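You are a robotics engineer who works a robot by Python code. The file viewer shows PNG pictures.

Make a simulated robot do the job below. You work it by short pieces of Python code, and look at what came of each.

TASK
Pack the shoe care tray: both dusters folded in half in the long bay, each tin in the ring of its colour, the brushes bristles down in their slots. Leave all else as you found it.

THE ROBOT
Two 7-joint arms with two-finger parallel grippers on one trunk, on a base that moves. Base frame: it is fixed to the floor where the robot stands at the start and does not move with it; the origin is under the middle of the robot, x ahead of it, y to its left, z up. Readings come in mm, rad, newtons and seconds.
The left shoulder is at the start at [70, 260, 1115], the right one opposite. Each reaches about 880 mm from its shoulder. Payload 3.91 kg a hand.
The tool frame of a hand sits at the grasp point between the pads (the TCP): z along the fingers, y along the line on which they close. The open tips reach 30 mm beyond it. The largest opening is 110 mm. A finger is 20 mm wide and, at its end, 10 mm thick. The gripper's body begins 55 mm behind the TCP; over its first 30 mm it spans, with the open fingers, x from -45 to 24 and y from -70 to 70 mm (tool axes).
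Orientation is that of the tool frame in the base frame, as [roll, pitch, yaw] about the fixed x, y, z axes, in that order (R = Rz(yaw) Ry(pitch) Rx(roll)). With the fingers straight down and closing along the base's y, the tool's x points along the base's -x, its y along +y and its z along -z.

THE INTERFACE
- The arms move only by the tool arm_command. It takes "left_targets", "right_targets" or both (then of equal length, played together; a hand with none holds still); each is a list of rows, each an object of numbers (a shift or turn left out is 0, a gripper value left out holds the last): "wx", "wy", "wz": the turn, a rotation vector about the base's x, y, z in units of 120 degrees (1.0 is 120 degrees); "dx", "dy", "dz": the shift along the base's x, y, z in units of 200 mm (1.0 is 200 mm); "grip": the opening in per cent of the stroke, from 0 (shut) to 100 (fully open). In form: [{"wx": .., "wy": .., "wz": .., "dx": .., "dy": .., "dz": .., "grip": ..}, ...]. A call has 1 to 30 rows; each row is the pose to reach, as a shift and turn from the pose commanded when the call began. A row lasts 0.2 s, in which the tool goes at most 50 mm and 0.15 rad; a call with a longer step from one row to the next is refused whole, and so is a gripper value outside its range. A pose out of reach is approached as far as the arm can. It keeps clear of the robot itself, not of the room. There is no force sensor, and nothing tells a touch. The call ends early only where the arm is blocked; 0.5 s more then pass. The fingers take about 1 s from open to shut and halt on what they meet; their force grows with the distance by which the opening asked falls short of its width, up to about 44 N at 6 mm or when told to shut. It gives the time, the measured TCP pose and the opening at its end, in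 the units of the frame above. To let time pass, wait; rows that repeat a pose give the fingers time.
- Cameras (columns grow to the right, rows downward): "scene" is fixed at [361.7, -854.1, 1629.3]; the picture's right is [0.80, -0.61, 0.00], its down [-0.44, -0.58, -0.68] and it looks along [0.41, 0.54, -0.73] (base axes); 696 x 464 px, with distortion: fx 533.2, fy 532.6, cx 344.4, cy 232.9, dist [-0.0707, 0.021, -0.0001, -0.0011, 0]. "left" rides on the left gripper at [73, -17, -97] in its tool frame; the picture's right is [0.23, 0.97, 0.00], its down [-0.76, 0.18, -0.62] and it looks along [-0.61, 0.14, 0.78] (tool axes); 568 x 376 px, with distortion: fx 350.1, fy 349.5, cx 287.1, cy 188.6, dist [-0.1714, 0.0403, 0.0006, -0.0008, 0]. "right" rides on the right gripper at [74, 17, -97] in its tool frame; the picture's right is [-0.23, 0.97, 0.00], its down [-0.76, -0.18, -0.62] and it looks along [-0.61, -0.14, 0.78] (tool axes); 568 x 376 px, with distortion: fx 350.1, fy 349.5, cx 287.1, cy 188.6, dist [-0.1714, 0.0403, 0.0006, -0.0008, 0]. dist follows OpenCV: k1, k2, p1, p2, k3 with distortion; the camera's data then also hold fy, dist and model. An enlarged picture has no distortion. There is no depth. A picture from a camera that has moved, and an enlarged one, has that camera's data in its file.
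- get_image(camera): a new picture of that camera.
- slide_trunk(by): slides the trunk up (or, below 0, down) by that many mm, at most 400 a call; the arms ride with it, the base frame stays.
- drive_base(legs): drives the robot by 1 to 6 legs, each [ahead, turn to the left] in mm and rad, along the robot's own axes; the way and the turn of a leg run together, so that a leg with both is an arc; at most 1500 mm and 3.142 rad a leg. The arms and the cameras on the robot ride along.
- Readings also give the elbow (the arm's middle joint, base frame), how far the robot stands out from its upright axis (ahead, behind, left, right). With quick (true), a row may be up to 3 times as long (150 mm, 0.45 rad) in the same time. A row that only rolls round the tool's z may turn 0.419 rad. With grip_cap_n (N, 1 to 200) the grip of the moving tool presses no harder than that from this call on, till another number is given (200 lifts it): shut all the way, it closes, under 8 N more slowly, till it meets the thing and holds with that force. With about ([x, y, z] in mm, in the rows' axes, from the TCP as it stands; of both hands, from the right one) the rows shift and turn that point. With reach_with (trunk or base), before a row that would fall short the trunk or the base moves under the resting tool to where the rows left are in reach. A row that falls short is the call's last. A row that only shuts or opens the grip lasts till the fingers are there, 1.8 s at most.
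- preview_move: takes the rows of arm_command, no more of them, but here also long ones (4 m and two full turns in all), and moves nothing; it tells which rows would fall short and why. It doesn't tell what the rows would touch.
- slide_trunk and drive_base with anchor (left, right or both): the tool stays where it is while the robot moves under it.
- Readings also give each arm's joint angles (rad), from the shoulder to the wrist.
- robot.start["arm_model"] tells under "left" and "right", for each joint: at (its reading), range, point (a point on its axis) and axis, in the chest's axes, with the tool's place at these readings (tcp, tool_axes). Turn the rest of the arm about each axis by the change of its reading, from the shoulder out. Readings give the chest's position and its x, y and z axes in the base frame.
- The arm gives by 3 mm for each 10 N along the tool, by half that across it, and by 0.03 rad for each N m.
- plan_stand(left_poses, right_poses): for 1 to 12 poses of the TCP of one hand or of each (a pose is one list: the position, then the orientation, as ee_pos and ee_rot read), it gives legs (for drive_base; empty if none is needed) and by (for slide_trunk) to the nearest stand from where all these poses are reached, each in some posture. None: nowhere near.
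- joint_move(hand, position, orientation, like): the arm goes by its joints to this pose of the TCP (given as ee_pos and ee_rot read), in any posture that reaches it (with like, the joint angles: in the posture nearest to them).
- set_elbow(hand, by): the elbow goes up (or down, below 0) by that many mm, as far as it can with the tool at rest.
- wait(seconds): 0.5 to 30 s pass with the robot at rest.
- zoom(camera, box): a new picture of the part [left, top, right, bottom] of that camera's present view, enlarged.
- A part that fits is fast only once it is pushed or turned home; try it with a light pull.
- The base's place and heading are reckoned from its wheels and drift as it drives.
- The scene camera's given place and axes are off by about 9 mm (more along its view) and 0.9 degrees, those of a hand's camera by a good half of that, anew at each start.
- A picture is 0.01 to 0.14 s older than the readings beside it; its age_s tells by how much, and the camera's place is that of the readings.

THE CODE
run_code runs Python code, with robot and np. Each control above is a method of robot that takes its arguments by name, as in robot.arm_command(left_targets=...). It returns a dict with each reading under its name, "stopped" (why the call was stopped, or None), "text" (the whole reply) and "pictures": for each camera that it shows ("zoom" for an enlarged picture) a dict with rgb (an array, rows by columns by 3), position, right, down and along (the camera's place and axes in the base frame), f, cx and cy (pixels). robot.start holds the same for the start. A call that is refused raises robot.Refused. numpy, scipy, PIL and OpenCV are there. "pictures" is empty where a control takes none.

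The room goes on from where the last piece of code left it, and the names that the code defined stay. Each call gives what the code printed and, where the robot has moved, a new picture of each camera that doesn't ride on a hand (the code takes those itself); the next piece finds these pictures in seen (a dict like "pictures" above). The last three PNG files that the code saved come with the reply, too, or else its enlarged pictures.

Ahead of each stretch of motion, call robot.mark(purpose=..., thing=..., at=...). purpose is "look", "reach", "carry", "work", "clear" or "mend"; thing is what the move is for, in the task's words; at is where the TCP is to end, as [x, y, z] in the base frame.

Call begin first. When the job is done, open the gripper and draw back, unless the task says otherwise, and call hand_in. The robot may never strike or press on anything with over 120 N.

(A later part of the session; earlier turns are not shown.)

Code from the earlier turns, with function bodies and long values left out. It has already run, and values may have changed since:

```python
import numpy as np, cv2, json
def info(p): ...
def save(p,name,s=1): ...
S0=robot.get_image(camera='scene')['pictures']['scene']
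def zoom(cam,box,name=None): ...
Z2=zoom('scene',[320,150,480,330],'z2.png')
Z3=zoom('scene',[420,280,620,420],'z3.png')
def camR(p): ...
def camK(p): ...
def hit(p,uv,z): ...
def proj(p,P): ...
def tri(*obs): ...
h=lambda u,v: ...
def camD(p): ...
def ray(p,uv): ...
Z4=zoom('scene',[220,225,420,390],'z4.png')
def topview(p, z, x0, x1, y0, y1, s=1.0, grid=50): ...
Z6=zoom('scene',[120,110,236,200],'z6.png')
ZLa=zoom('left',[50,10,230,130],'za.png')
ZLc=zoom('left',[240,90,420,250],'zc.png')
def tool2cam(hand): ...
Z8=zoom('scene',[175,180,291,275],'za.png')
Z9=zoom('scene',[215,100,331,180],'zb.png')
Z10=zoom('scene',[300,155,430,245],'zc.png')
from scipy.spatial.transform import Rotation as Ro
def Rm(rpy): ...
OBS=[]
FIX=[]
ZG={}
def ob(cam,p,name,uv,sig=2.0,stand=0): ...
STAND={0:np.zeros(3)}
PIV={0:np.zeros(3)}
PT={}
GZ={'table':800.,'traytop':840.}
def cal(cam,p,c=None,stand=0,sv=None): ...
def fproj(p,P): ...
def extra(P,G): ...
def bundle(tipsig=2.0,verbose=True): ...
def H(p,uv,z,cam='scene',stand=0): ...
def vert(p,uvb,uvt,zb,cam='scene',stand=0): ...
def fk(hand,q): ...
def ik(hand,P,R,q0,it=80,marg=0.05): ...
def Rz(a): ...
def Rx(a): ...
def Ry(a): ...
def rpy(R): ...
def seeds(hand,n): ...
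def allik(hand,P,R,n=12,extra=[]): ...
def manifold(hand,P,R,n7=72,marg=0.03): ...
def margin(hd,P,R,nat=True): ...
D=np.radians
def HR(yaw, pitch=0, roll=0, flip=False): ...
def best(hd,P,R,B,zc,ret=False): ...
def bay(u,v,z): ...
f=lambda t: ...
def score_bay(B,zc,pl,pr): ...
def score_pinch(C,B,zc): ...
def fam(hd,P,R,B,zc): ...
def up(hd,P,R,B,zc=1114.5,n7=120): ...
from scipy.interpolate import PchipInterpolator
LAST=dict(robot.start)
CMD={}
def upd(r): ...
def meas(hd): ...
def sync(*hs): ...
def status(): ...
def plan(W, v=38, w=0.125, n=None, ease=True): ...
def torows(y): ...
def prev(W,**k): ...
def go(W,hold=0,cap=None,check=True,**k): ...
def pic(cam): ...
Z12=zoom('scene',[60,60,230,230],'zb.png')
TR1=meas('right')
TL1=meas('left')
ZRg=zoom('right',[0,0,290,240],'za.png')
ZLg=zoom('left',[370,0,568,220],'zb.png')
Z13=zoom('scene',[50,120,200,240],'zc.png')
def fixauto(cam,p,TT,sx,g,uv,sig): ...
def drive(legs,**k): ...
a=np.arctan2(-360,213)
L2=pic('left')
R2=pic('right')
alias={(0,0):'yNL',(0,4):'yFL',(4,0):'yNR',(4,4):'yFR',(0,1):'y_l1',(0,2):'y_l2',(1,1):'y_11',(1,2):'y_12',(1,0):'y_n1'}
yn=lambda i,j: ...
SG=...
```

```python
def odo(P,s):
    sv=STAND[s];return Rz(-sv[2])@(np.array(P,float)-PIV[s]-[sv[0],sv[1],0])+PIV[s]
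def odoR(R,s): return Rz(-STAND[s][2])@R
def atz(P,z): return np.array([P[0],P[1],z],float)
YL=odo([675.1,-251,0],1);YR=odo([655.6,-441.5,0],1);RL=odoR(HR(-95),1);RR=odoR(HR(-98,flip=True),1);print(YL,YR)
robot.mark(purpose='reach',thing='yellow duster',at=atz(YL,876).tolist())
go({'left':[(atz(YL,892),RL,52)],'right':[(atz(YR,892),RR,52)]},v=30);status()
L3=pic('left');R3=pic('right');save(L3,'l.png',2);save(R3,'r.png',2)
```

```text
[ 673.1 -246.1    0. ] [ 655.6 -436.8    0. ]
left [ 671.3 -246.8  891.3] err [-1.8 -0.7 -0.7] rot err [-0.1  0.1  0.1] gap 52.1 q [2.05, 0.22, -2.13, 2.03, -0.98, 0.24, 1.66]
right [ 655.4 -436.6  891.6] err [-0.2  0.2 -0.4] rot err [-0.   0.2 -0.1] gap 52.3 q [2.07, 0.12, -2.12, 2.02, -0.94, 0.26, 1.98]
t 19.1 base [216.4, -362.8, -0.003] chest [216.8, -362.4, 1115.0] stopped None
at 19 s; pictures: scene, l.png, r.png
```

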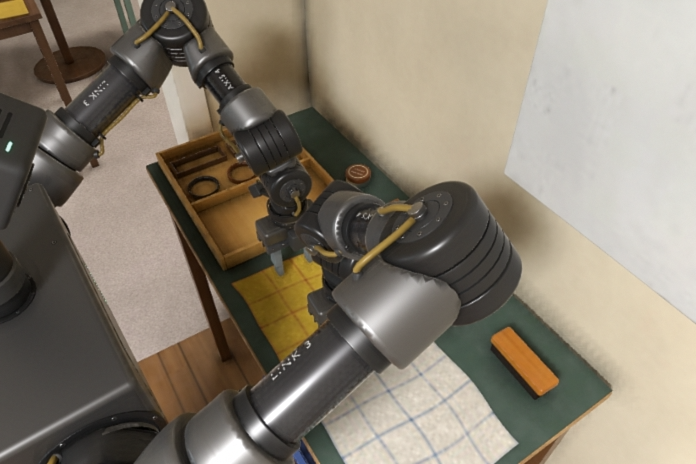

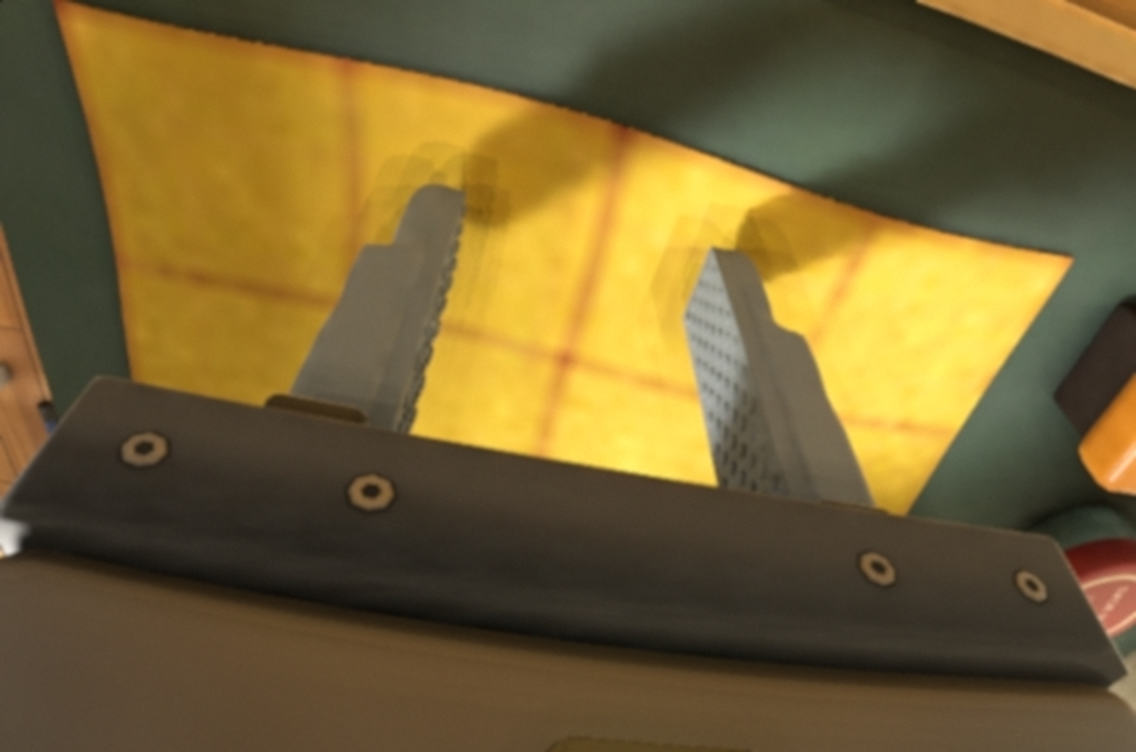

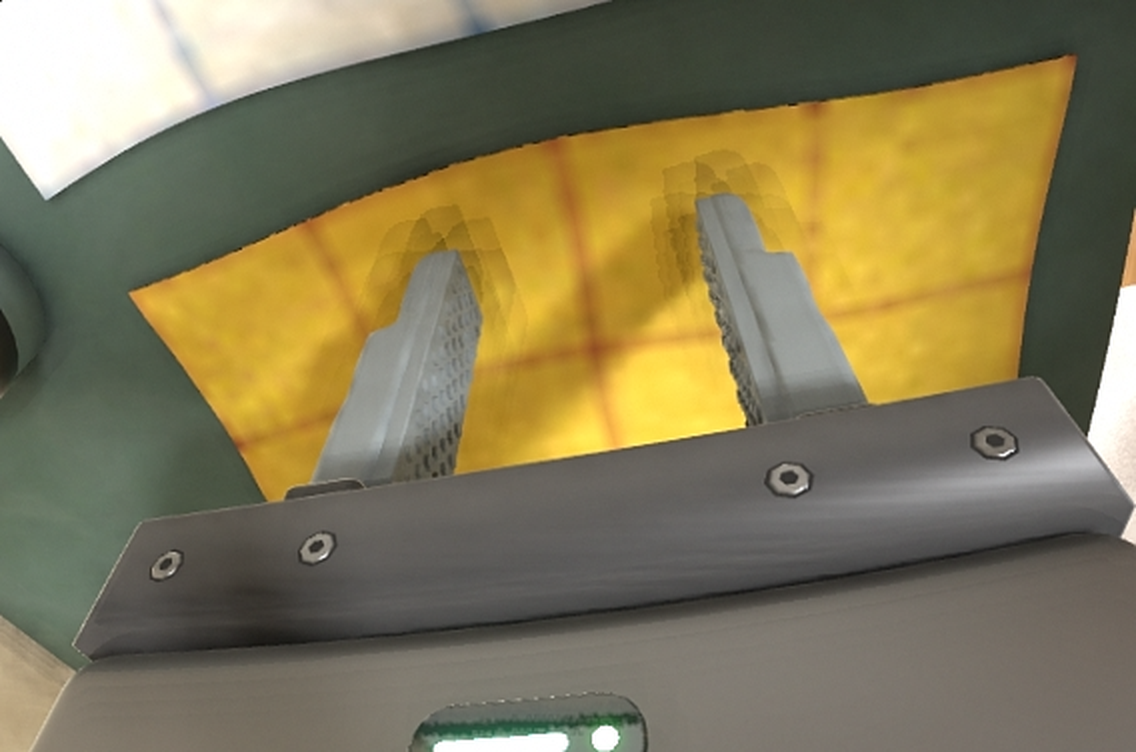

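```python
for (i,j),uv in {(0,0):(55,0),(0,1):(348,59),(0,2):(627,126),(0,3):(868,214),(0,4):(1074,258),(1,0):(120,262),(1,2):(566,358),(1,4):(957,434)}.items(): ob('left',L3,yn(i,j),h(*uv),1.5,1)
for (i,j),uv in {(4,4):(129,293),(4,3):(305,221),(4,2):(554,139),(4,1):(817,103),(4,0):(1077,54),(3,4):(239,449),(3,2):(593,349),(3,0):(1031,272)}.items(): ob('right',R3,yn(i,j),h(*uv),1.5,1)
ob('right',R3,'wFL',h(48,201),1,1)
bundle(verbose=False)
for i in range(5): print([PT[yn(i,j)] for j in range(5)])
print(odo([675.1,-251,0],1),odo([655.6,-441.5,0],1))
```

```text
cost 42.8 n 363 tip [32.5  9.8] {'ringtop': (np.float64(861.8), np.float64(2.6)), 'slottop': (np.float64(865.6), np.float64(2.6)), 'table': (np.float64(846.1), np.float64(2.2)), 'tintop': (np.float64(872.6), np.float64(2.9)), 'traytop': (np.float64(879.6), np.float64(2.4))}
scene [ -2.4 -15.4   5.9] [0.39, -1.25, -0.43]
left [-3.3  3.2 -2.1] [-0.15, 0.07, -0.36]
right [ 0.1  3.6 -6.5] [0.06, -0.27, -0.51]
stand 1 [0.4 0.4] -0.6
  big right yNR [ 4.5 -0.3]
[array([ 555.2, -211.8,  846.9]), array([ 618.3, -219.5,  847.6]), array([ 676.6, -225.7,  847.5]), array([ 736.1, -235.8,  847.3]), array([ 793.5, -235.7,  848.1])]
[array([ 557.3, -273.6,  847.7]), array([ 616.7, -279.6,  847.3]), array([ 672.5, -287.6,  847.7]), array([ 733.3, -296.6,  847.3]), array([ 789.8, -296.4,  848.3])]
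[array([ 549.4, -330.9,  847.4]), array([ 612. , -335.8,  847.2]), array([ 669.7, -345.9,  847.8]), array([ 734.3, -353.5,  847.2]), array([ 790.3, -351.5,  847.6])]
[array([ 545.4, -392.2,  848.1]), array([ 605.2, -397.3,  847.4]), array([ 662. , -408.8,  847.5]), array([ 721.9, -413.3,  847.2]), array([ 778.8, -412.9,  847.8])]
[array([ 533.9, -448.4,  848. ]), array([ 593.9, -454.1,  847.8]), array([ 650.5, -465.4,  847.2]), array([ 713.7, -469.5,  847.5]), array([ 772.2, -471.4,  848.1])]
[ 673.5 -246.6    0. ] [ 656.  -437.3    0. ]
at 19 s; pictures: none, as the robot has not moved
```

```python
YL=odo([675.1,-251,0],1);YR=odo([655.6,-441.5,0],1)
go({'left':[(atz(YL+[1,0,0],876.5),RL,52)],'right':[(atz(YR,876.2),RR,52)]},v=10);status()
L4=pic('left');R4=pic('right');save(L4,'l.png',2);save(R4,'r.png',2)
```

```text
left [ 672.3 -246.4  882.1] err [-2.2  0.2  5.6] rot err [-0.1 -0.   0.1] gap 52.1 q [2.04, 0.22, -2.15, 2.01, -0.96, 0.23, 1.66]
right [ 656.5 -437.9  880.4] err [ 0.5 -0.6  4.2] rot err [-0.  -0.1 -0.1] gap 51.8 q [2.06, 0.1, -2.14, 2.01, -0.92, 0.23, 1.98]
t 20.2 base [216.4, -362.8, -0.003] chest [213.6, -362.7, 1113.8] stopped None
at 20 s; pictures: scene, l.png, r.png
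```

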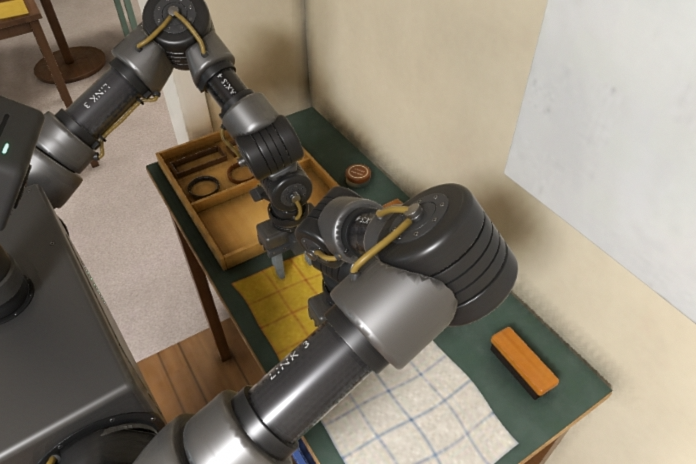

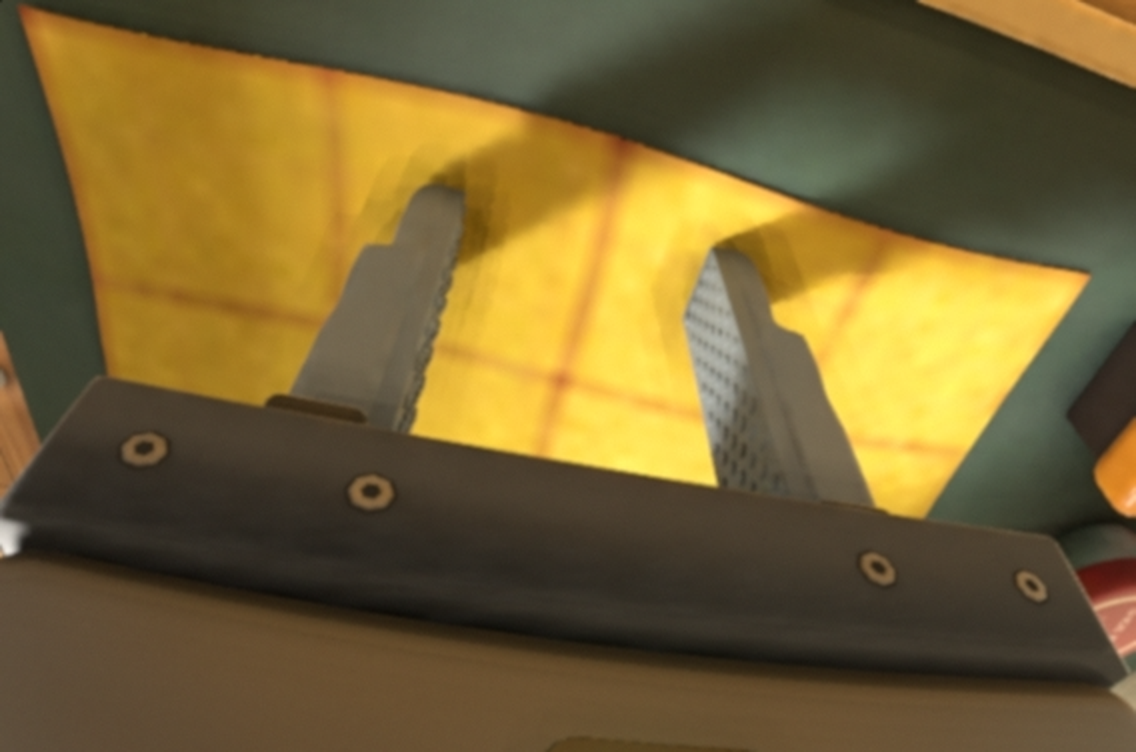

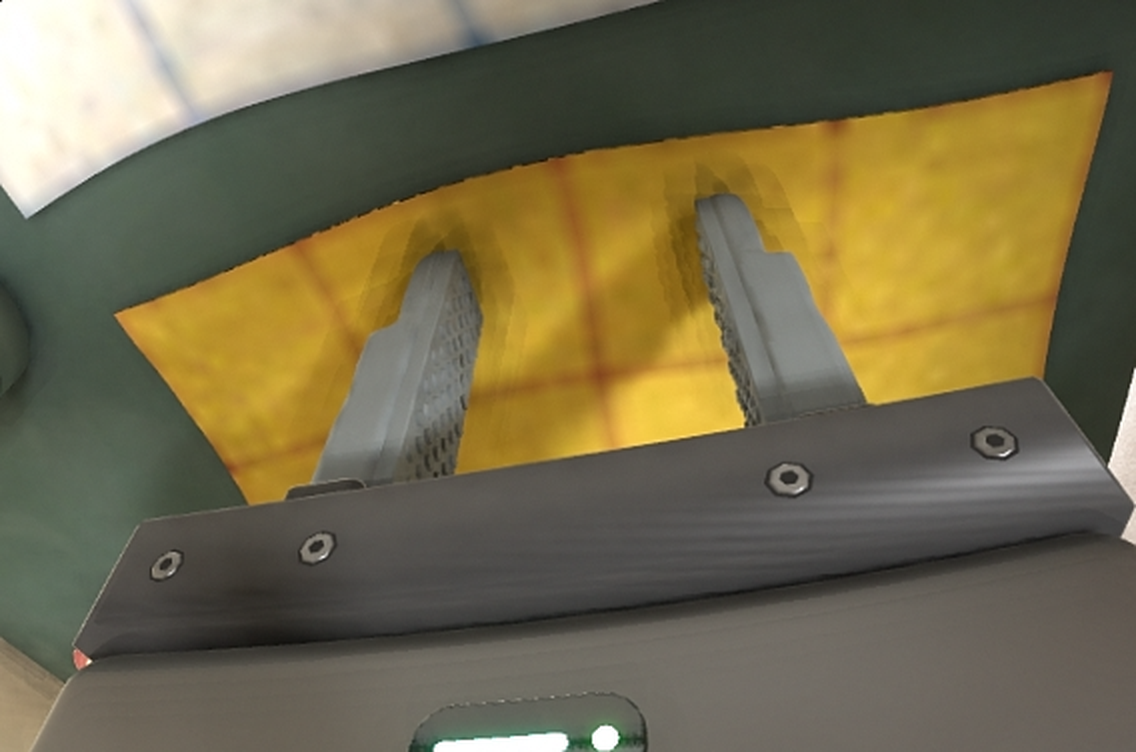

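```python
robot.mark(purpose='work',thing='yellow duster',at=atz(YL,880).tolist())
go({'left':[(atz(YL+[1,0,0],879),RL,44),(atz(YL+[1,0,0],879.3),RL,0)],'right':[(atz(YR,877.7),RR,44),(atz(YR,877.9),RR,0)]},n=5,ease=False,hold=2);status()
L5=pic('left');R5=pic('right');save(L5,'l.png',2);save(R5,'r.png',2)
```

```text
left [ 671.8 -246.7  881. ] err [-2.7 -0.1  1.7] rot err [ 0.  -0.3 -0.1] gap 6.1 q [2.04, 0.22, -2.15, 2.02, -0.96, 0.22, 1.66]
right [ 656.1 -437.5  880.4] err [ 0.1 -0.2  2.5] rot err [ 0.1 -0.4 -0.2] gap 2.5 q [2.06, 0.1, -2.14, 2.02, -0.92, 0.23, 1.99]
t 27.5 base [216.4, -362.8, -0.003] chest [216.6, -363.6, 1113.2] stopped None
at 28 s; pictures: scene, l.png, r.png
```

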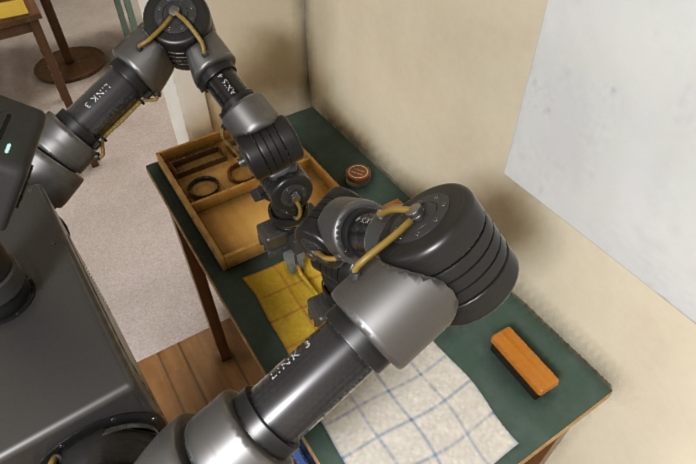

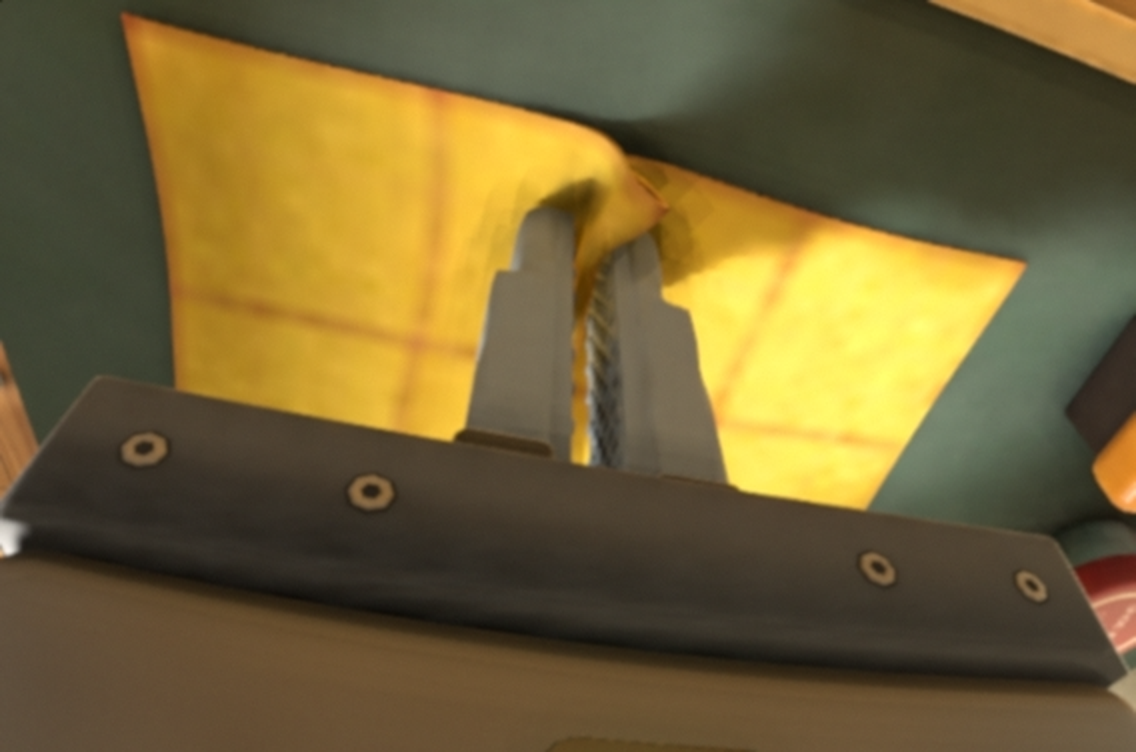

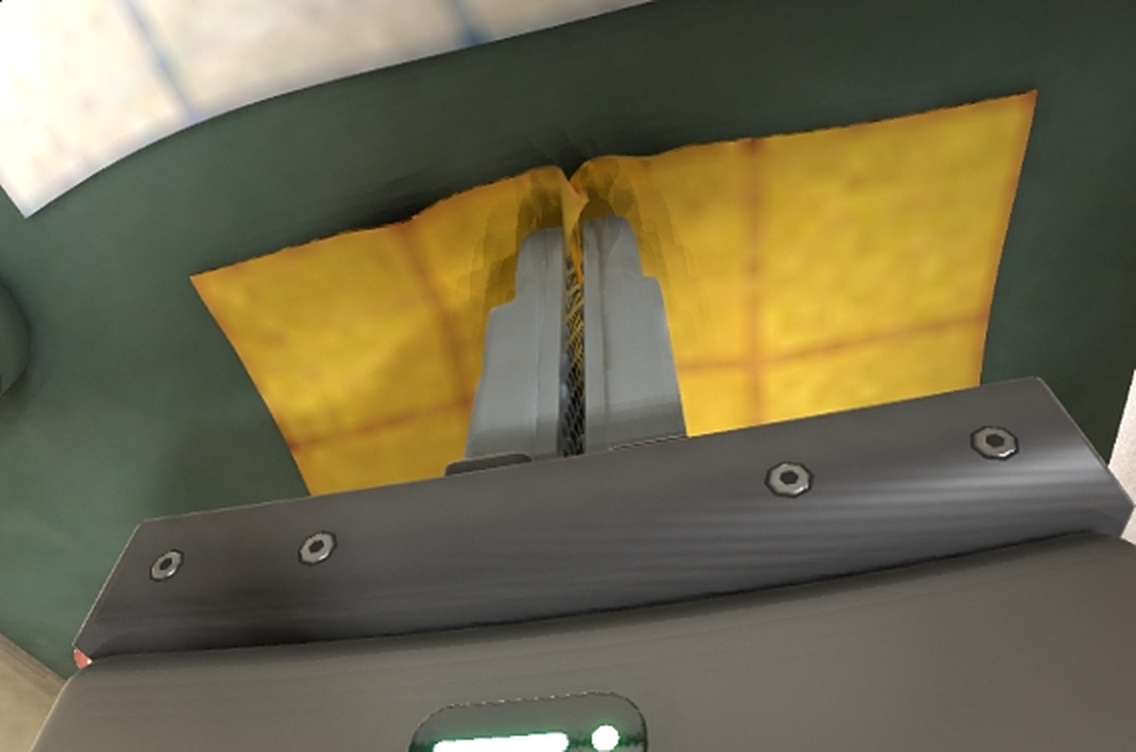

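```python
for cam,p,uvs in [('left',L5,[(122,12),(1026,264),(441,90),(812,213)]),('right',R5,[(190,277),(1037,90),(405,221),(754,140)])]:
    P0,R_=meas(cam)
    print(cam,[ (R_.T@(hit(cal(cam,p),h(*uv),848.5)-P0)) for uv in uvs])
zoom('left',[220,40,380,200],'za.png');zoom('right',[210,50,370,200],'zb.png');zoom('scene',[230,230,350,370],'zc.png');
```

```text
left [array([ 33.1, -97.8,  32. ]), array([24.4, 99.4, 33.1]), array([ 28.9, -35.5,  32.3]), array([22. , 43.5, 32.8])]
right [array([ 17.8, -89.8,  32.5]), array([ 21.4, 104.3,  31.2]), array([ 18.4, -32.2,  32.1]), array([20.4, 44. , 31.6])]
at 28 s; pictures: za.png, zb.png, zc.png
```

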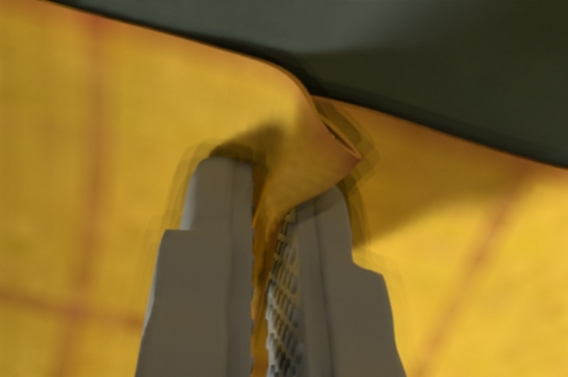

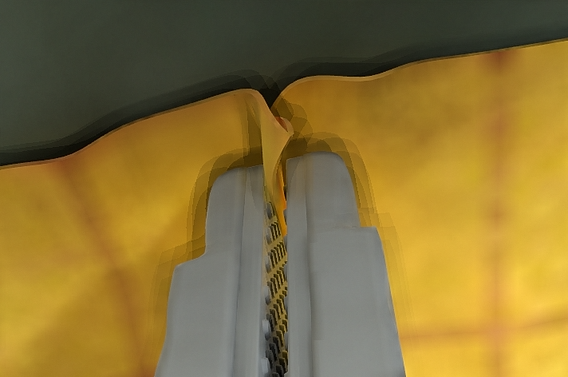

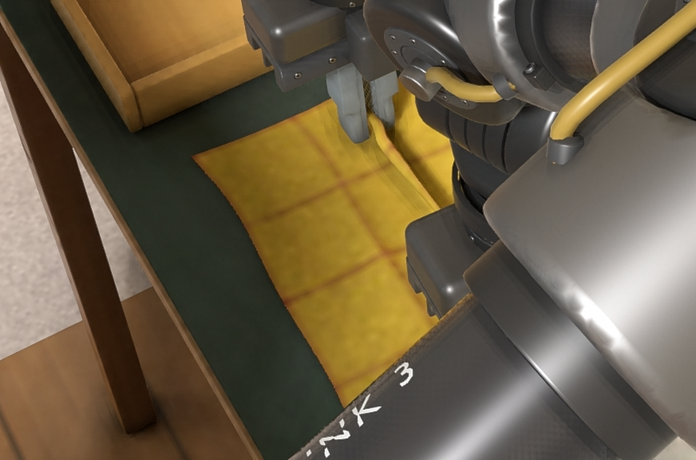

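```python
def pair_ref():
    c=(CMD['left'][0]+CMD['right'][0])/2
    return c,{hd:(CMD[hd][0]-c,CMD[hd][1]) for hd in CMD}
def pair_W(ref,keys,gap=None,nsub=4):
    # keys: list of (centre, yaw change deg[, roll deg about the fold line]); rigid motion of both hands
    c0,off=ref;K=np.array([np.r_[c0,0,0]]+[np.r_[k[0],k[1],k[2] if len(k)>2 else 0] for k in keys],float)
    d=np.maximum(np.linalg.norm(np.diff(K[:,:3],axis=0),axis=1),np.abs(np.diff(K[:,3]))*5);t=np.r_[0,np.cumsum(d)]
    F=PchipInterpolator(t,K);tt=np.concatenate([np.linspace(a,b,nsub+1)[1:] for a,b in zip(t[:-1],t[1:])]);W={}
    ax=off['right'][0]-off['left'][0];ax=ax/np.linalg.norm(ax)
    for hd in off:
        W[hd]=[]
        for k in F(tt):
            Q=Rz(D(k[3]));W[hd].append((k[:3]+Q@off[hd][0],Q@Ro.from_rotvec(ax*D(k[4])).as_matrix()@off[hd][1],gap))
    return W
ref=pair_ref();c0=ref[0];dv=CMD['right'][0]-CMD['left'][0];a0=np.degrees(np.arctan2(dv[1],dv[0]));print(c0,a0,np.linalg.norm(dv))
Bp=np.array([216.4,-362.8,0]);HB=32
cE=Bp+Rz(D(-HB))@(odo([711,-170,0],1)-Bp);th=(-3.9+0.6-HB)-a0;print(cE,th)
W=pair_W(ref,[(atz(c0,945),0),(atz(c0,1000)+[5,-5,0],4),(atz(c0*0.6+cE*0.4,1030),th*0.4),(atz(cE,1032),th)],nsub=3)
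prev(W,v=30,w=0.11);
for hd in W: print(hd,up(hd,W[hd][-1][0],W[hd][-1][1],(216.4,-362.8,0)))
```

```text
[ 665.2 -342.   878.6] -95.54197382928525 191.59453403372777
[ 738.4 -456.1    0. ] 60.24197382928526
rows 16 every row is in reach
left (0.23, array([ 2.2, -0.1, -1.8,  1.7, -1.2,  0.6,  2.7]))
right (0.3, array([ 2.2,  0.1, -2.3,  1.3, -1.1,  0.8,  0.2]))
at 28 s; pictures: scene
```

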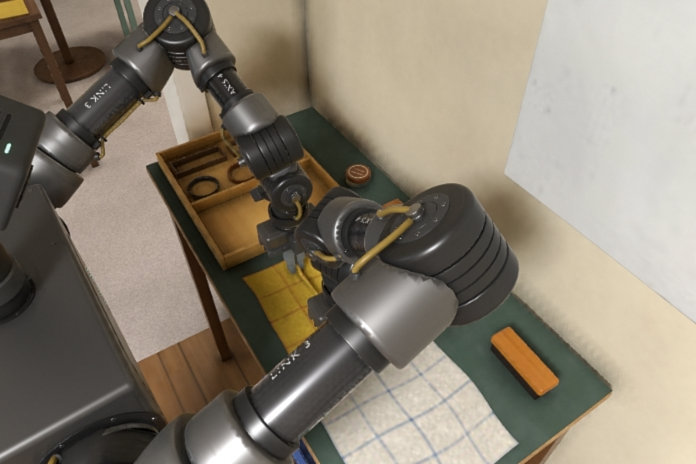

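```python
W=pair_W(ref,[(atz(c0,945),0),(atz(c0,1003)+[5,-5,0],4),(atz(c0*0.6+cE*0.4,1036),th*0.4),(atz(cE,1040),th)],nsub=3)
robot.mark(purpose='carry',thing='yellow duster',at=bay(-95,118,895).tolist())
go(W,v=26,w=0.10);status()
L6=pic('left');R6=pic('right');save(L6,'l.png',2);save(R6,'r.png',2)
```

```text
left [ 659.7 -400.  1040.9] err [-0.5  0.7  0.2] rot err [-0.1 -0.6 -0.1] gap 2.1 q [2.25, -0.1, -1.85, 1.64, -1.17, 0.65, 2.74]
right [ 809.9 -505.7 1043.5] err [-6.7  5.7  4.2] rot err [-0.3  0.1  0.2] gap 2.5 q [2.24, 0.11, -2.29, 1.33, -1.13, 0.79, 0.23]
t 32.1 base [216.4, -362.8, -0.003] chest [211.2, -360.6, 1114.2] stopped None
at 32 s; pictures: scene, l.png, r.png
```

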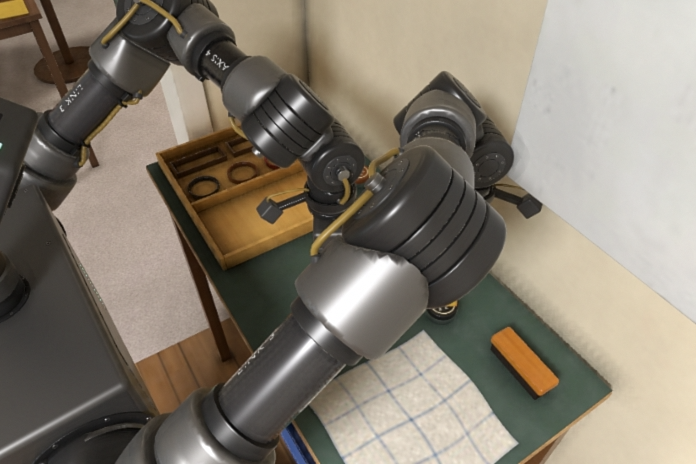

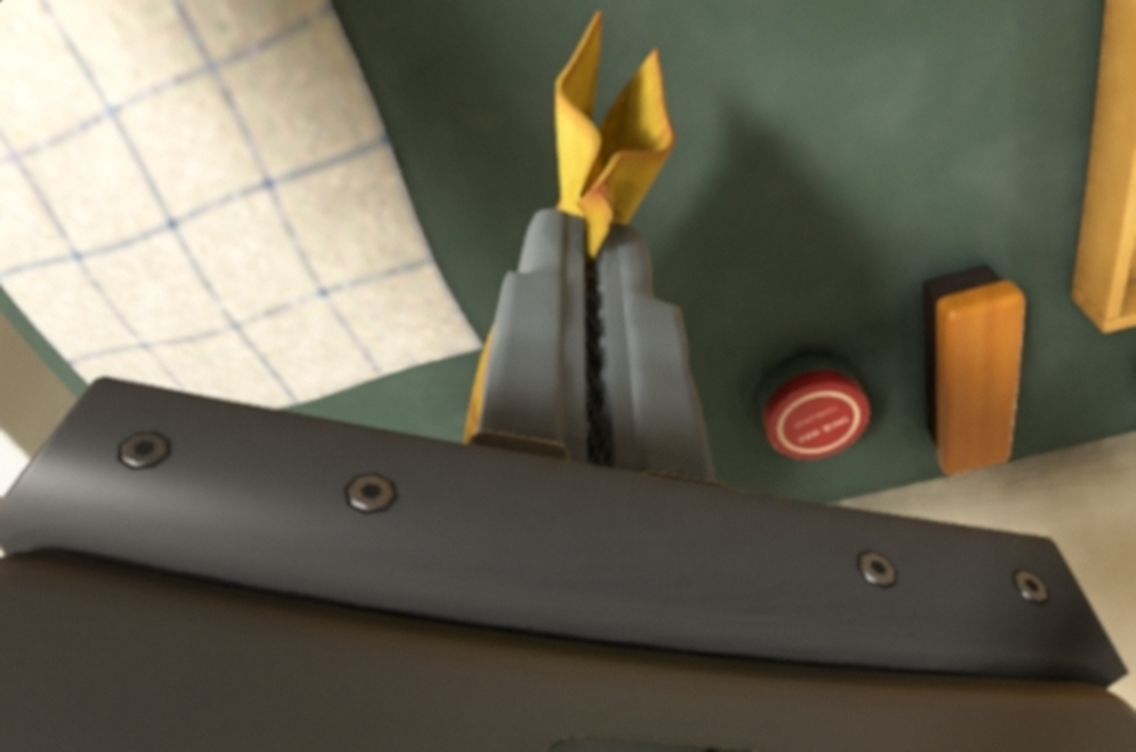

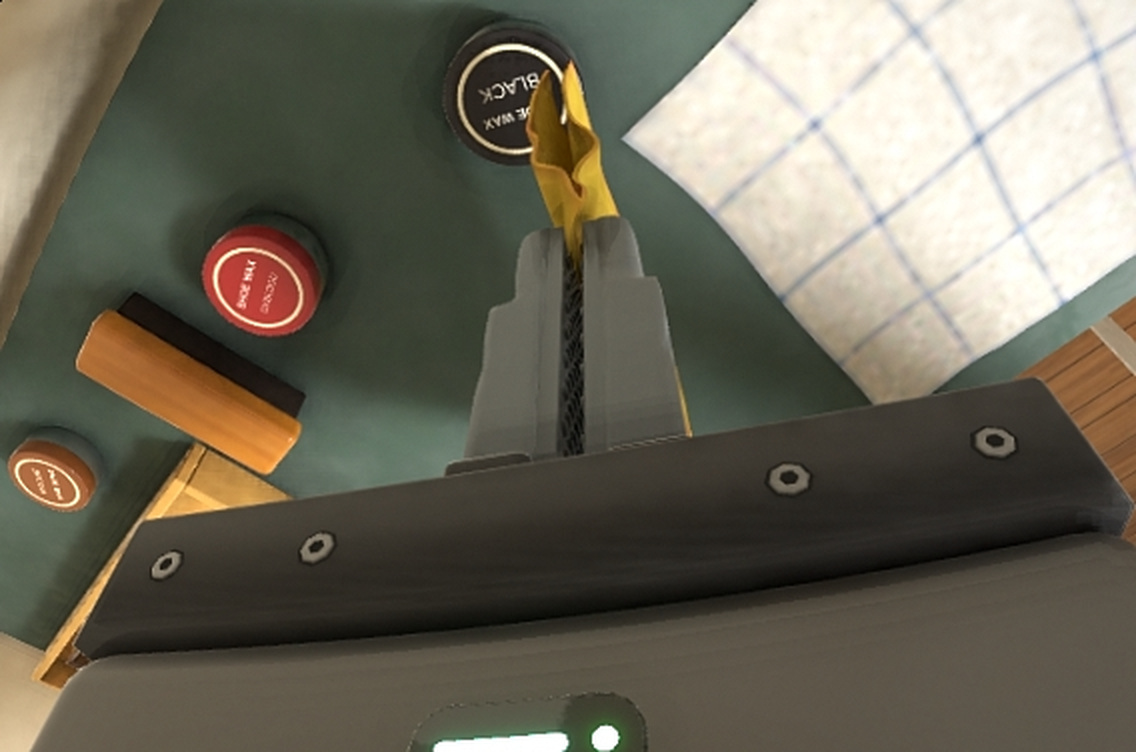

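```python
def refresh(cam='scene'):
    r=robot.get_image(camera=cam);upd(r);return r['pictures'][cam]
r=robot.get_image(camera='right');print(r['text']);print(info(r['pictures']['right']),info(R6))
print('expected cam',CMD['right'][0]+CMD['right'][1]@[74,17,-97])
wallx=lambda y:1011.3+(y-196)*0.0703
for hd in ('left','right'):
    pts=fk(hd,np.array(LAST[hd+'_joint angles']))[2]+LAST['chest position'];print(hd,pts[3:],[round(wallx(p[1])-p[0]) for p in pts[3:]])
zoom('scene',[380,50,580,260],'za.png');
print([H(R6,h(*uv),846,'right',1) for uv in [(160,0),(60,225),(5,345)]],[H(L6,h(*uv),846,'left',1) for uv in [(835,500),(1130,433)]])
```

```text
taken
{'position': [855.7, -565.3, 1142.0], 'right': [-0.7687, -0.6396, 0.005], 'down': [-0.499, 0.6047, 0.6208], 'along': [-0.4001, 0.4747, -0.784], 'f': 350.1, 'cx': 287.1, 'cy': 188.6, 'fy': 349.5, 'dist': [-0.1714, 0.0403, 0.0006, -0.0008, 0.0], 'model': 'radial', 'age_s': 0.028} {'position': [855.7, -565.3, 1142.0], 'right': [-0.7687, -0.6396, 0.005], 'down': [-0.499, 0.6047, 0.6208], 'along': [-0.4001, 0.4747, -0.784], 'f': 350.1, 'cx': 287.1, 'cy': 188.6, 'fy': 349.5, 'dist': [-0.1714, 0.0403, 0.0006, -0.0008, 0.0], 'model': 'radial', 'age_s': 0.028}
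expected cam [ 865.3 -569.7 1136.3]
left [[ 576.9 -166.  1342.8]
 [ 612.9 -391.2 1289.6]
 [ 659.  -400.4 1228.1]
 [ 659.3 -400.3 1173.1]] [409, 357, 310, 310]
right [[ 590.3 -637.3 1333.6]
 [ 759.8 -483.2 1284.6]
 [ 810.1 -505.8 1230.1]
 [ 809.9 -506.  1175.1]] [362, 204, 152, 152]
[array([ 967. , -432.4,  846. ]), array([ 973., -295.,  846.]), array([ 983.5, -188. ,  846. ])] [array([ 970.8, -346.7,  846. ]), array([ 989.4, -143.9,  846. ])]
at 32 s; pictures: za.png
```

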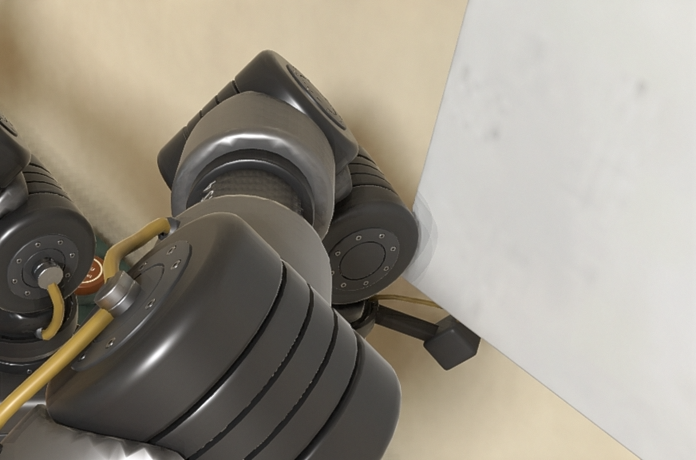

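```python
robot.mark(purpose='mend',thing='yellow duster',at=(CMD['right'][0]+[-22,40,0]).tolist())
sh=np.array([-22,40,0.])
go({hd:[(CMD[hd][0]+sh,CMD[hd][1],None)] for hd in CMD},check=False,n=3);status()
zoom('scene',[380,50,580,260],'za.png');L7=pic('left');R7=pic('right');save(L7,'l.png',2);save(R7,'r.png',2)
```

```text
left [ 644.4 -362.6 1038.6] err [ 6.2 -1.9 -2.1] rot err [ 0.  -0.4 -0.1] gap 2.1 q [2.25, 0.02, -1.8, 1.82, -1.18, 0.6, 2.82]
right [ 794.9 -471.5 1039.7] err [ 0.3 -0.1  0.4] rot err [-0.1  0.1 -0.2] gap 2.5 q [2.24, 0.08, -2.2, 1.39, -1.14, 0.76, 0.34]
t 33.4 base [216.5, -362.8, -0.003] chest [217.3, -363.1, 1113.8] stopped None
at 35 s; pictures: scene, za.png, l.png, r.png
```

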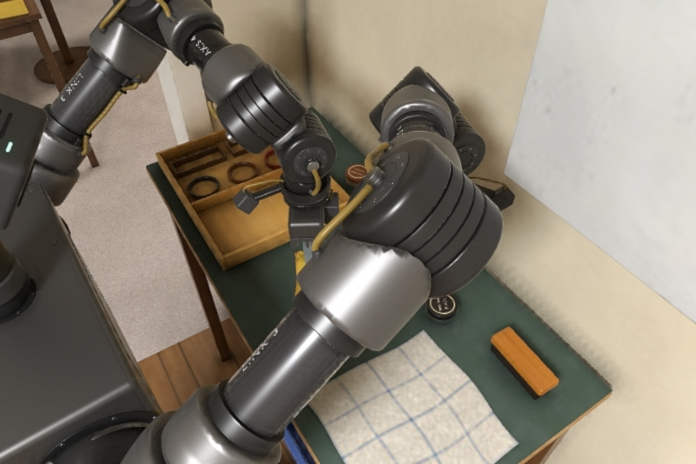

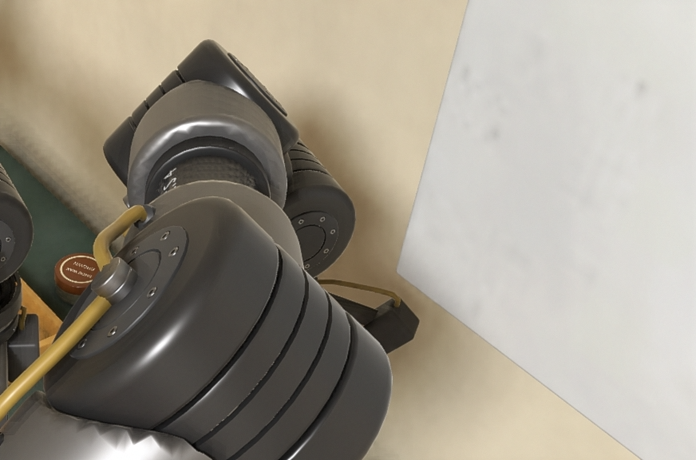

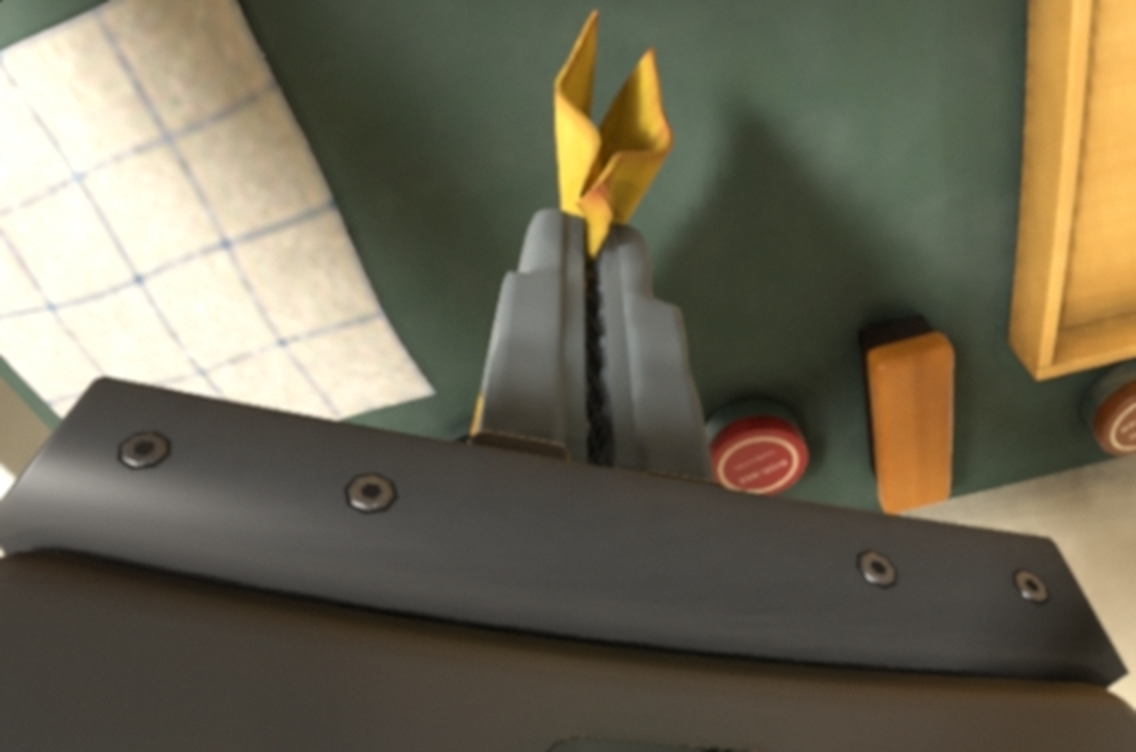

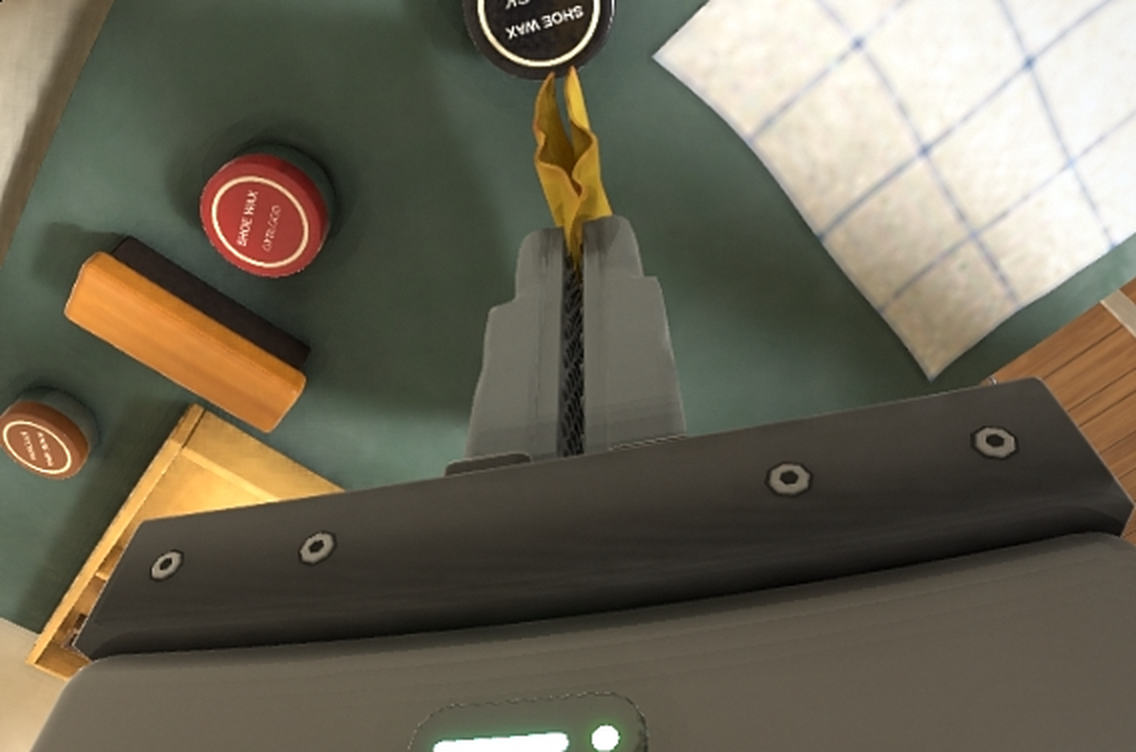

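```python
sync()
o,d=ray(cal('scene',S0),(507,174));o2,d2=ray(cal('scene',S0),(694,324))
for x in (820,840,860,880):
    P=o+d*(x-o[0])/d[0];print(P,o2+d2*(P[2]-o2[2])/d2[2])
q=np.array([2.24,0.11,-2.29,1.33,-1.13,0.79,0.23]);p,R,pts,axs=fk('right',q);print(pts[5]+[211.2,-360.6,1114.2],axs[5].round(2).tolist())
T=846.5;FL=853.;TIP=32.5
LAY=[(-28,112,0),(20,106,0),(52,84,-4),(77,56,-9),(98,28,-13),(116,10,-15)]
for HB in (32,35,38):
    print(HB,[(up('left',bay(-95,v,FL+TIP+hh),HR(-3.9,0,r),(216.4,-362.8,HB))[0],up('right',bay(95,v,FL+TIP+hh),HR(-3.9,0,r,flip=True),(216.4,-362.8,HB))[0]) for v,hh,r in LAY])
```

```text
[ 820.  -553.  1212.5] [ 799.3 -811.8 1212.5]
[ 840.  -540.3 1193.7] [ 818.4 -810.6 1193.7]
[ 860.  -527.5 1175. ] [ 837.5 -809.3 1175. ]
[ 880.  -514.8 1156.2] [ 856.6 -808.  1156.2]
[ 810.5 -508.  1229.8] [0.41, 0.91, -0.01]
32 [(0.19, 0.32), (0.26, 0.33), (0.31, 0.26), (0.36, 0.1), (0.46, -1), (0.51, -1)]
35 [(0.18, 0.27), (0.26, 0.31), (0.35, 0.26), (0.41, 0.17), (0.46, -1), (0.5, -1)]
38 [(0.12, 0.31), (0.2, 0.27), (0.28, 0.27), (0.35, 0.18), (0.42, 0.06), (0.45, -1)]
at 35 s; pictures: none, as the robot has not moved
```

```python
for HB in (33,36,39):
  for pr,r in [(0,0),(0,-6),(8,0),(8,-6),(8,-12),(14,-12)]:
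    print(HB,pr,r,[up('right',bay(95,v,FL+TIP+10),HR(-3.9,pr,r,flip=True),(216.4,-362.8,HB))[0] for v in (116,128)],up('left',bay(-95,-25,FL+TIP+112),HR(-3.9),(216.4,-362.8,HB))[0])
```

```text
33 0 0 [0.27, 0.21] 0.21
33 0 -6 [-1, -1] 0.21
33 8 0 [0.29, 0.24] 0.21
33 8 -6 [0.15, 0.08] 0.21
33 8 -12 [0.03, -1] 0.21
33 14 -12 [-1, -1] 0.21
36 0 0 [0.29, 0.28] 0.16
36 0 -6 [0.18, 0.06] 0.16
36 8 0 [0.29, 0.3] 0.16
36 8 -6 [0.21, 0.19] 0.16
36 8 -12 [0.03, 0.06] 0.16
36 14 -12 [0.12, 0.04] 0.16
39 0 0 [0.31, 0.32] 0.11
39 0 -6 [0.21, 0.19] 0.11
39 8 0 [0.29, 0.32] 0.11
39 8 -6 [0.24, 0.23] 0.11
39 8 -12 [0.13, 0.07] 0.11
39 14 -12 [0.14, 0.12] 0.11
at 35 s; pictures: none, as the robot has not moved
```

```python
robot.mark(purpose='carry',thing='yellow duster',at=bay(-95,116,895).tolist())
drive([[0,float(D(35))]]);status()
L8=pic('left');R8=pic('right');save(L8,'l.png',2);save(R8,'r.png',2)
```

```text
left [ 569.7 -122.2 1037.6] err [0. 0. 0.] rot err [0. 0. 0.] gap 2.1 q [2.25, 0.02, -1.8, 1.82, -1.18, 0.6, 2.82]
right [ 754.9 -127.5 1038.4] err [0. 0. 0.] rot err [0. 0. 0.] gap 2.4 q [2.24, 0.08, -2.2, 1.39, -1.14, 0.75, 0.33]
t 37.1 base [217.0, -359.1, 0.601] chest [215.2, -361.0, 1114.1] stopped None
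at 38 s; pictures: scene, l.png, r.png
```

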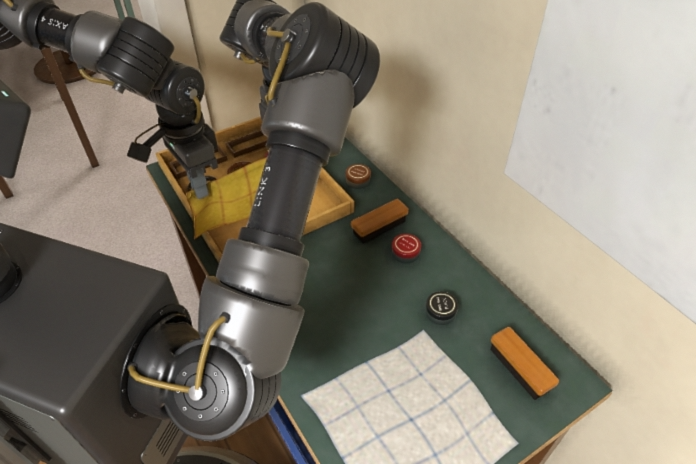

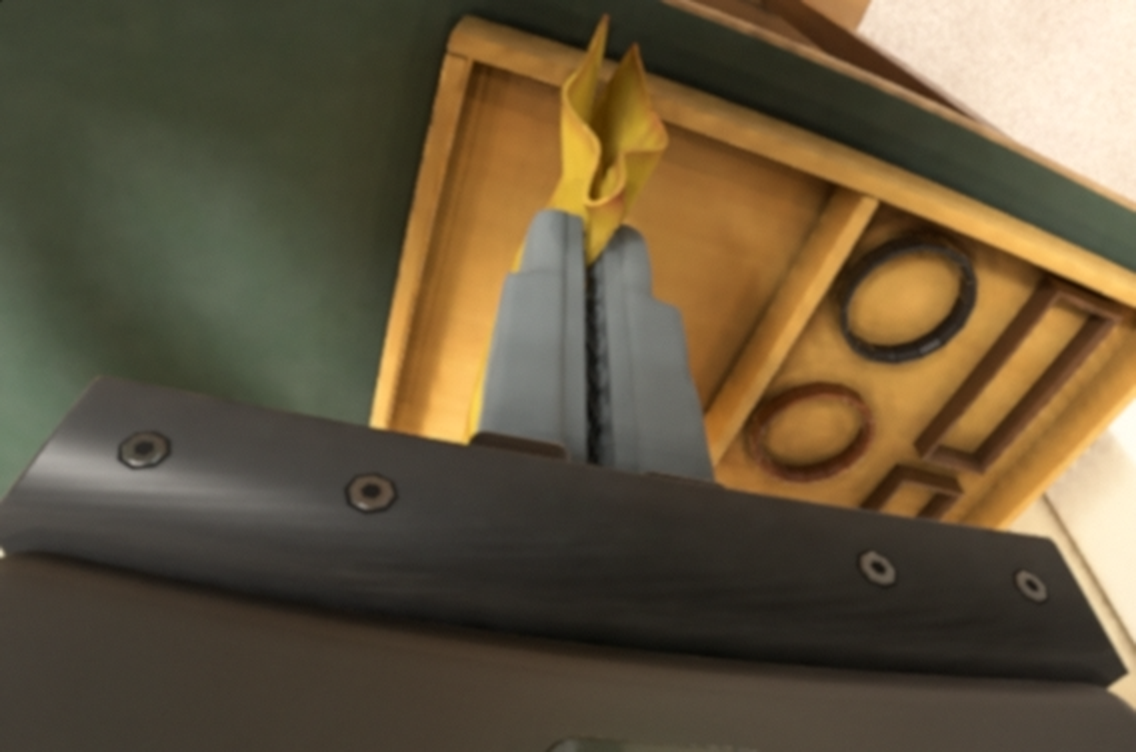

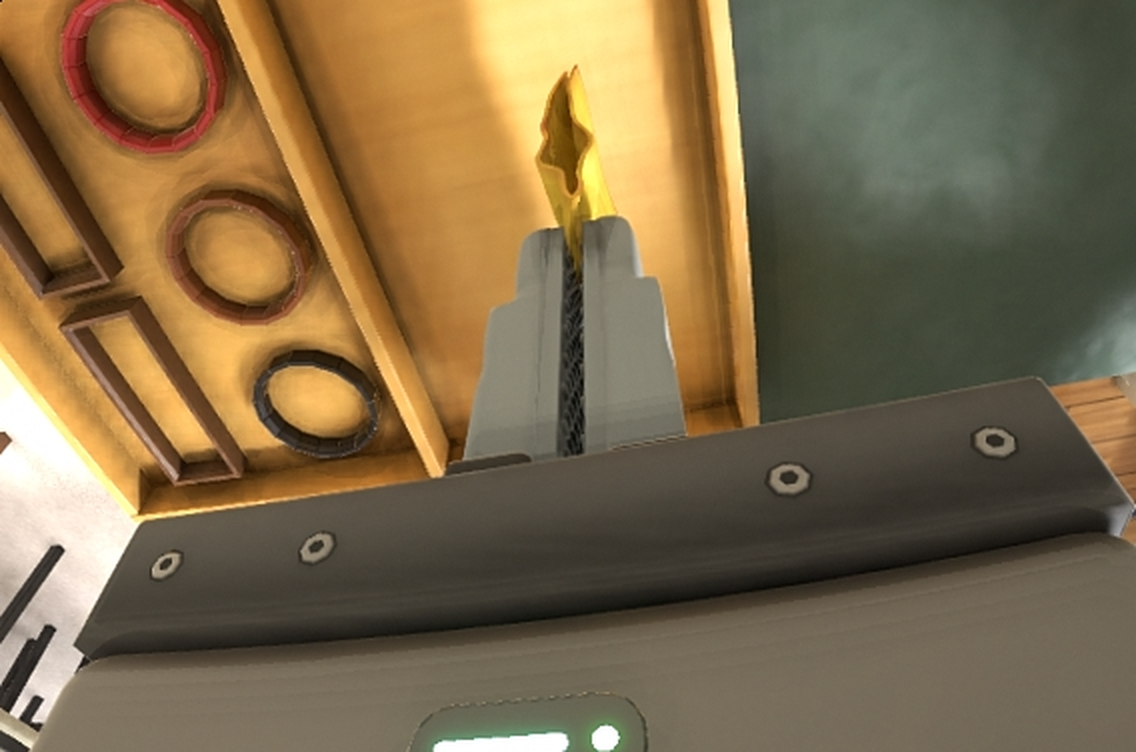

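```python
STAND[2]=STAND[1].copy();PIV[2]=np.array([216.,-361,0])
for n,uv in {'tNRt':(446,48),'tNRi':(472,60),'ringK':(907,300),'ringB':(813,434),'s1FR':(916,449),'s1NR':(1052,282),'s2NR':(901,468),'divN':(869,197)}.items(): ob('left',L8,n,h(*uv),1.5,2)
for n,uv in {'ringR':(138,66),'ringB':(235,257),'ringK':(315,406),'s2NR':(122,271),'s2NL':(41,296),'s1FR':(141,296),'s1FL':(61,327),'s1NR':(243,478),'s1NL':(176,485),'divN':(437,476)}.items(): ob('right',R8,n,h(*uv),1.5,2)
ZG['divN']=('traytop',0,1);ZG['tabNL']=('table',0,0.5)
ob('left',ZLc,'divN',(215,61),3);ob('scene',Z8,'divN',(145,118),4)
bundle(verbose=False);print({n:PT[n] for n in ['tNRi','tNRt','tFRt','divN','ringK','ringB','ringR']})
Z14=zoom('scene',[160,130,300,260],'za.png')
pl=PIV[2]+Rz(STAND[2][2])@(meas('left')[0]-PIV[2])+[*STAND[2][:2],0]
for L in (0,80,100): print(L,fproj(cal('scene',Z14),pl+[-28,0,-32.5-L]))
```

```text
cost 72.1 n 407 tip [32.5  9.8] {'ringtop': (np.float64(861.7), np.float64(2.4)), 'slottop': (np.float64(865.7), np.float64(2.4)), 'table': (np.float64(846.1), np.float64(2.2)), 'tintop': (np.float64(872.7), np.float64(2.9)), 'traytop': (np.float64(880.1), np.float64(2.3))}
scene [ -2.6 -16.7   5.8] [0.3, -1.24, -0.39]
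left [-3.3  3.1 -2.2] [-0.23, 0.05, -0.29]
right [ 0.   3.9 -6.4] [0.16, -0.27, -0.45]
stand 1 [0.4 0.4] -0.59
stand 2 [-4.6  2.7] -0.33
  big right yNR [ 4.8 -0.2]
  big scene s2NR [0.6 7. ]
  big left tNRt [ 0.5 -4.4]
  big left tNRi [-3.3  0.2]
  big right s1FR [-4.9  2.8]
  big right s1NR [ 0.1 -3.2]
{'tNRi': array([ 565.7, -167.2,  880. ]), 'tNRt': array([ 559.5, -174.8,  880.1]), 'tFRt': array([ 853.8, -195.7,  880.1]), 'divN': array([578.3,  -1.1, 880.5]), 'ringK': array([629.5,  55.1, 861.7]), 'ringB': array([723. ,  48.8, 861.7]), 'ringR': array([816.9,  42.1, 861.6])}
0 [187.5 246.2]
80 [222.5 357.1]
100 [230.6 382.8]
at 39 s; pictures: za.png
```

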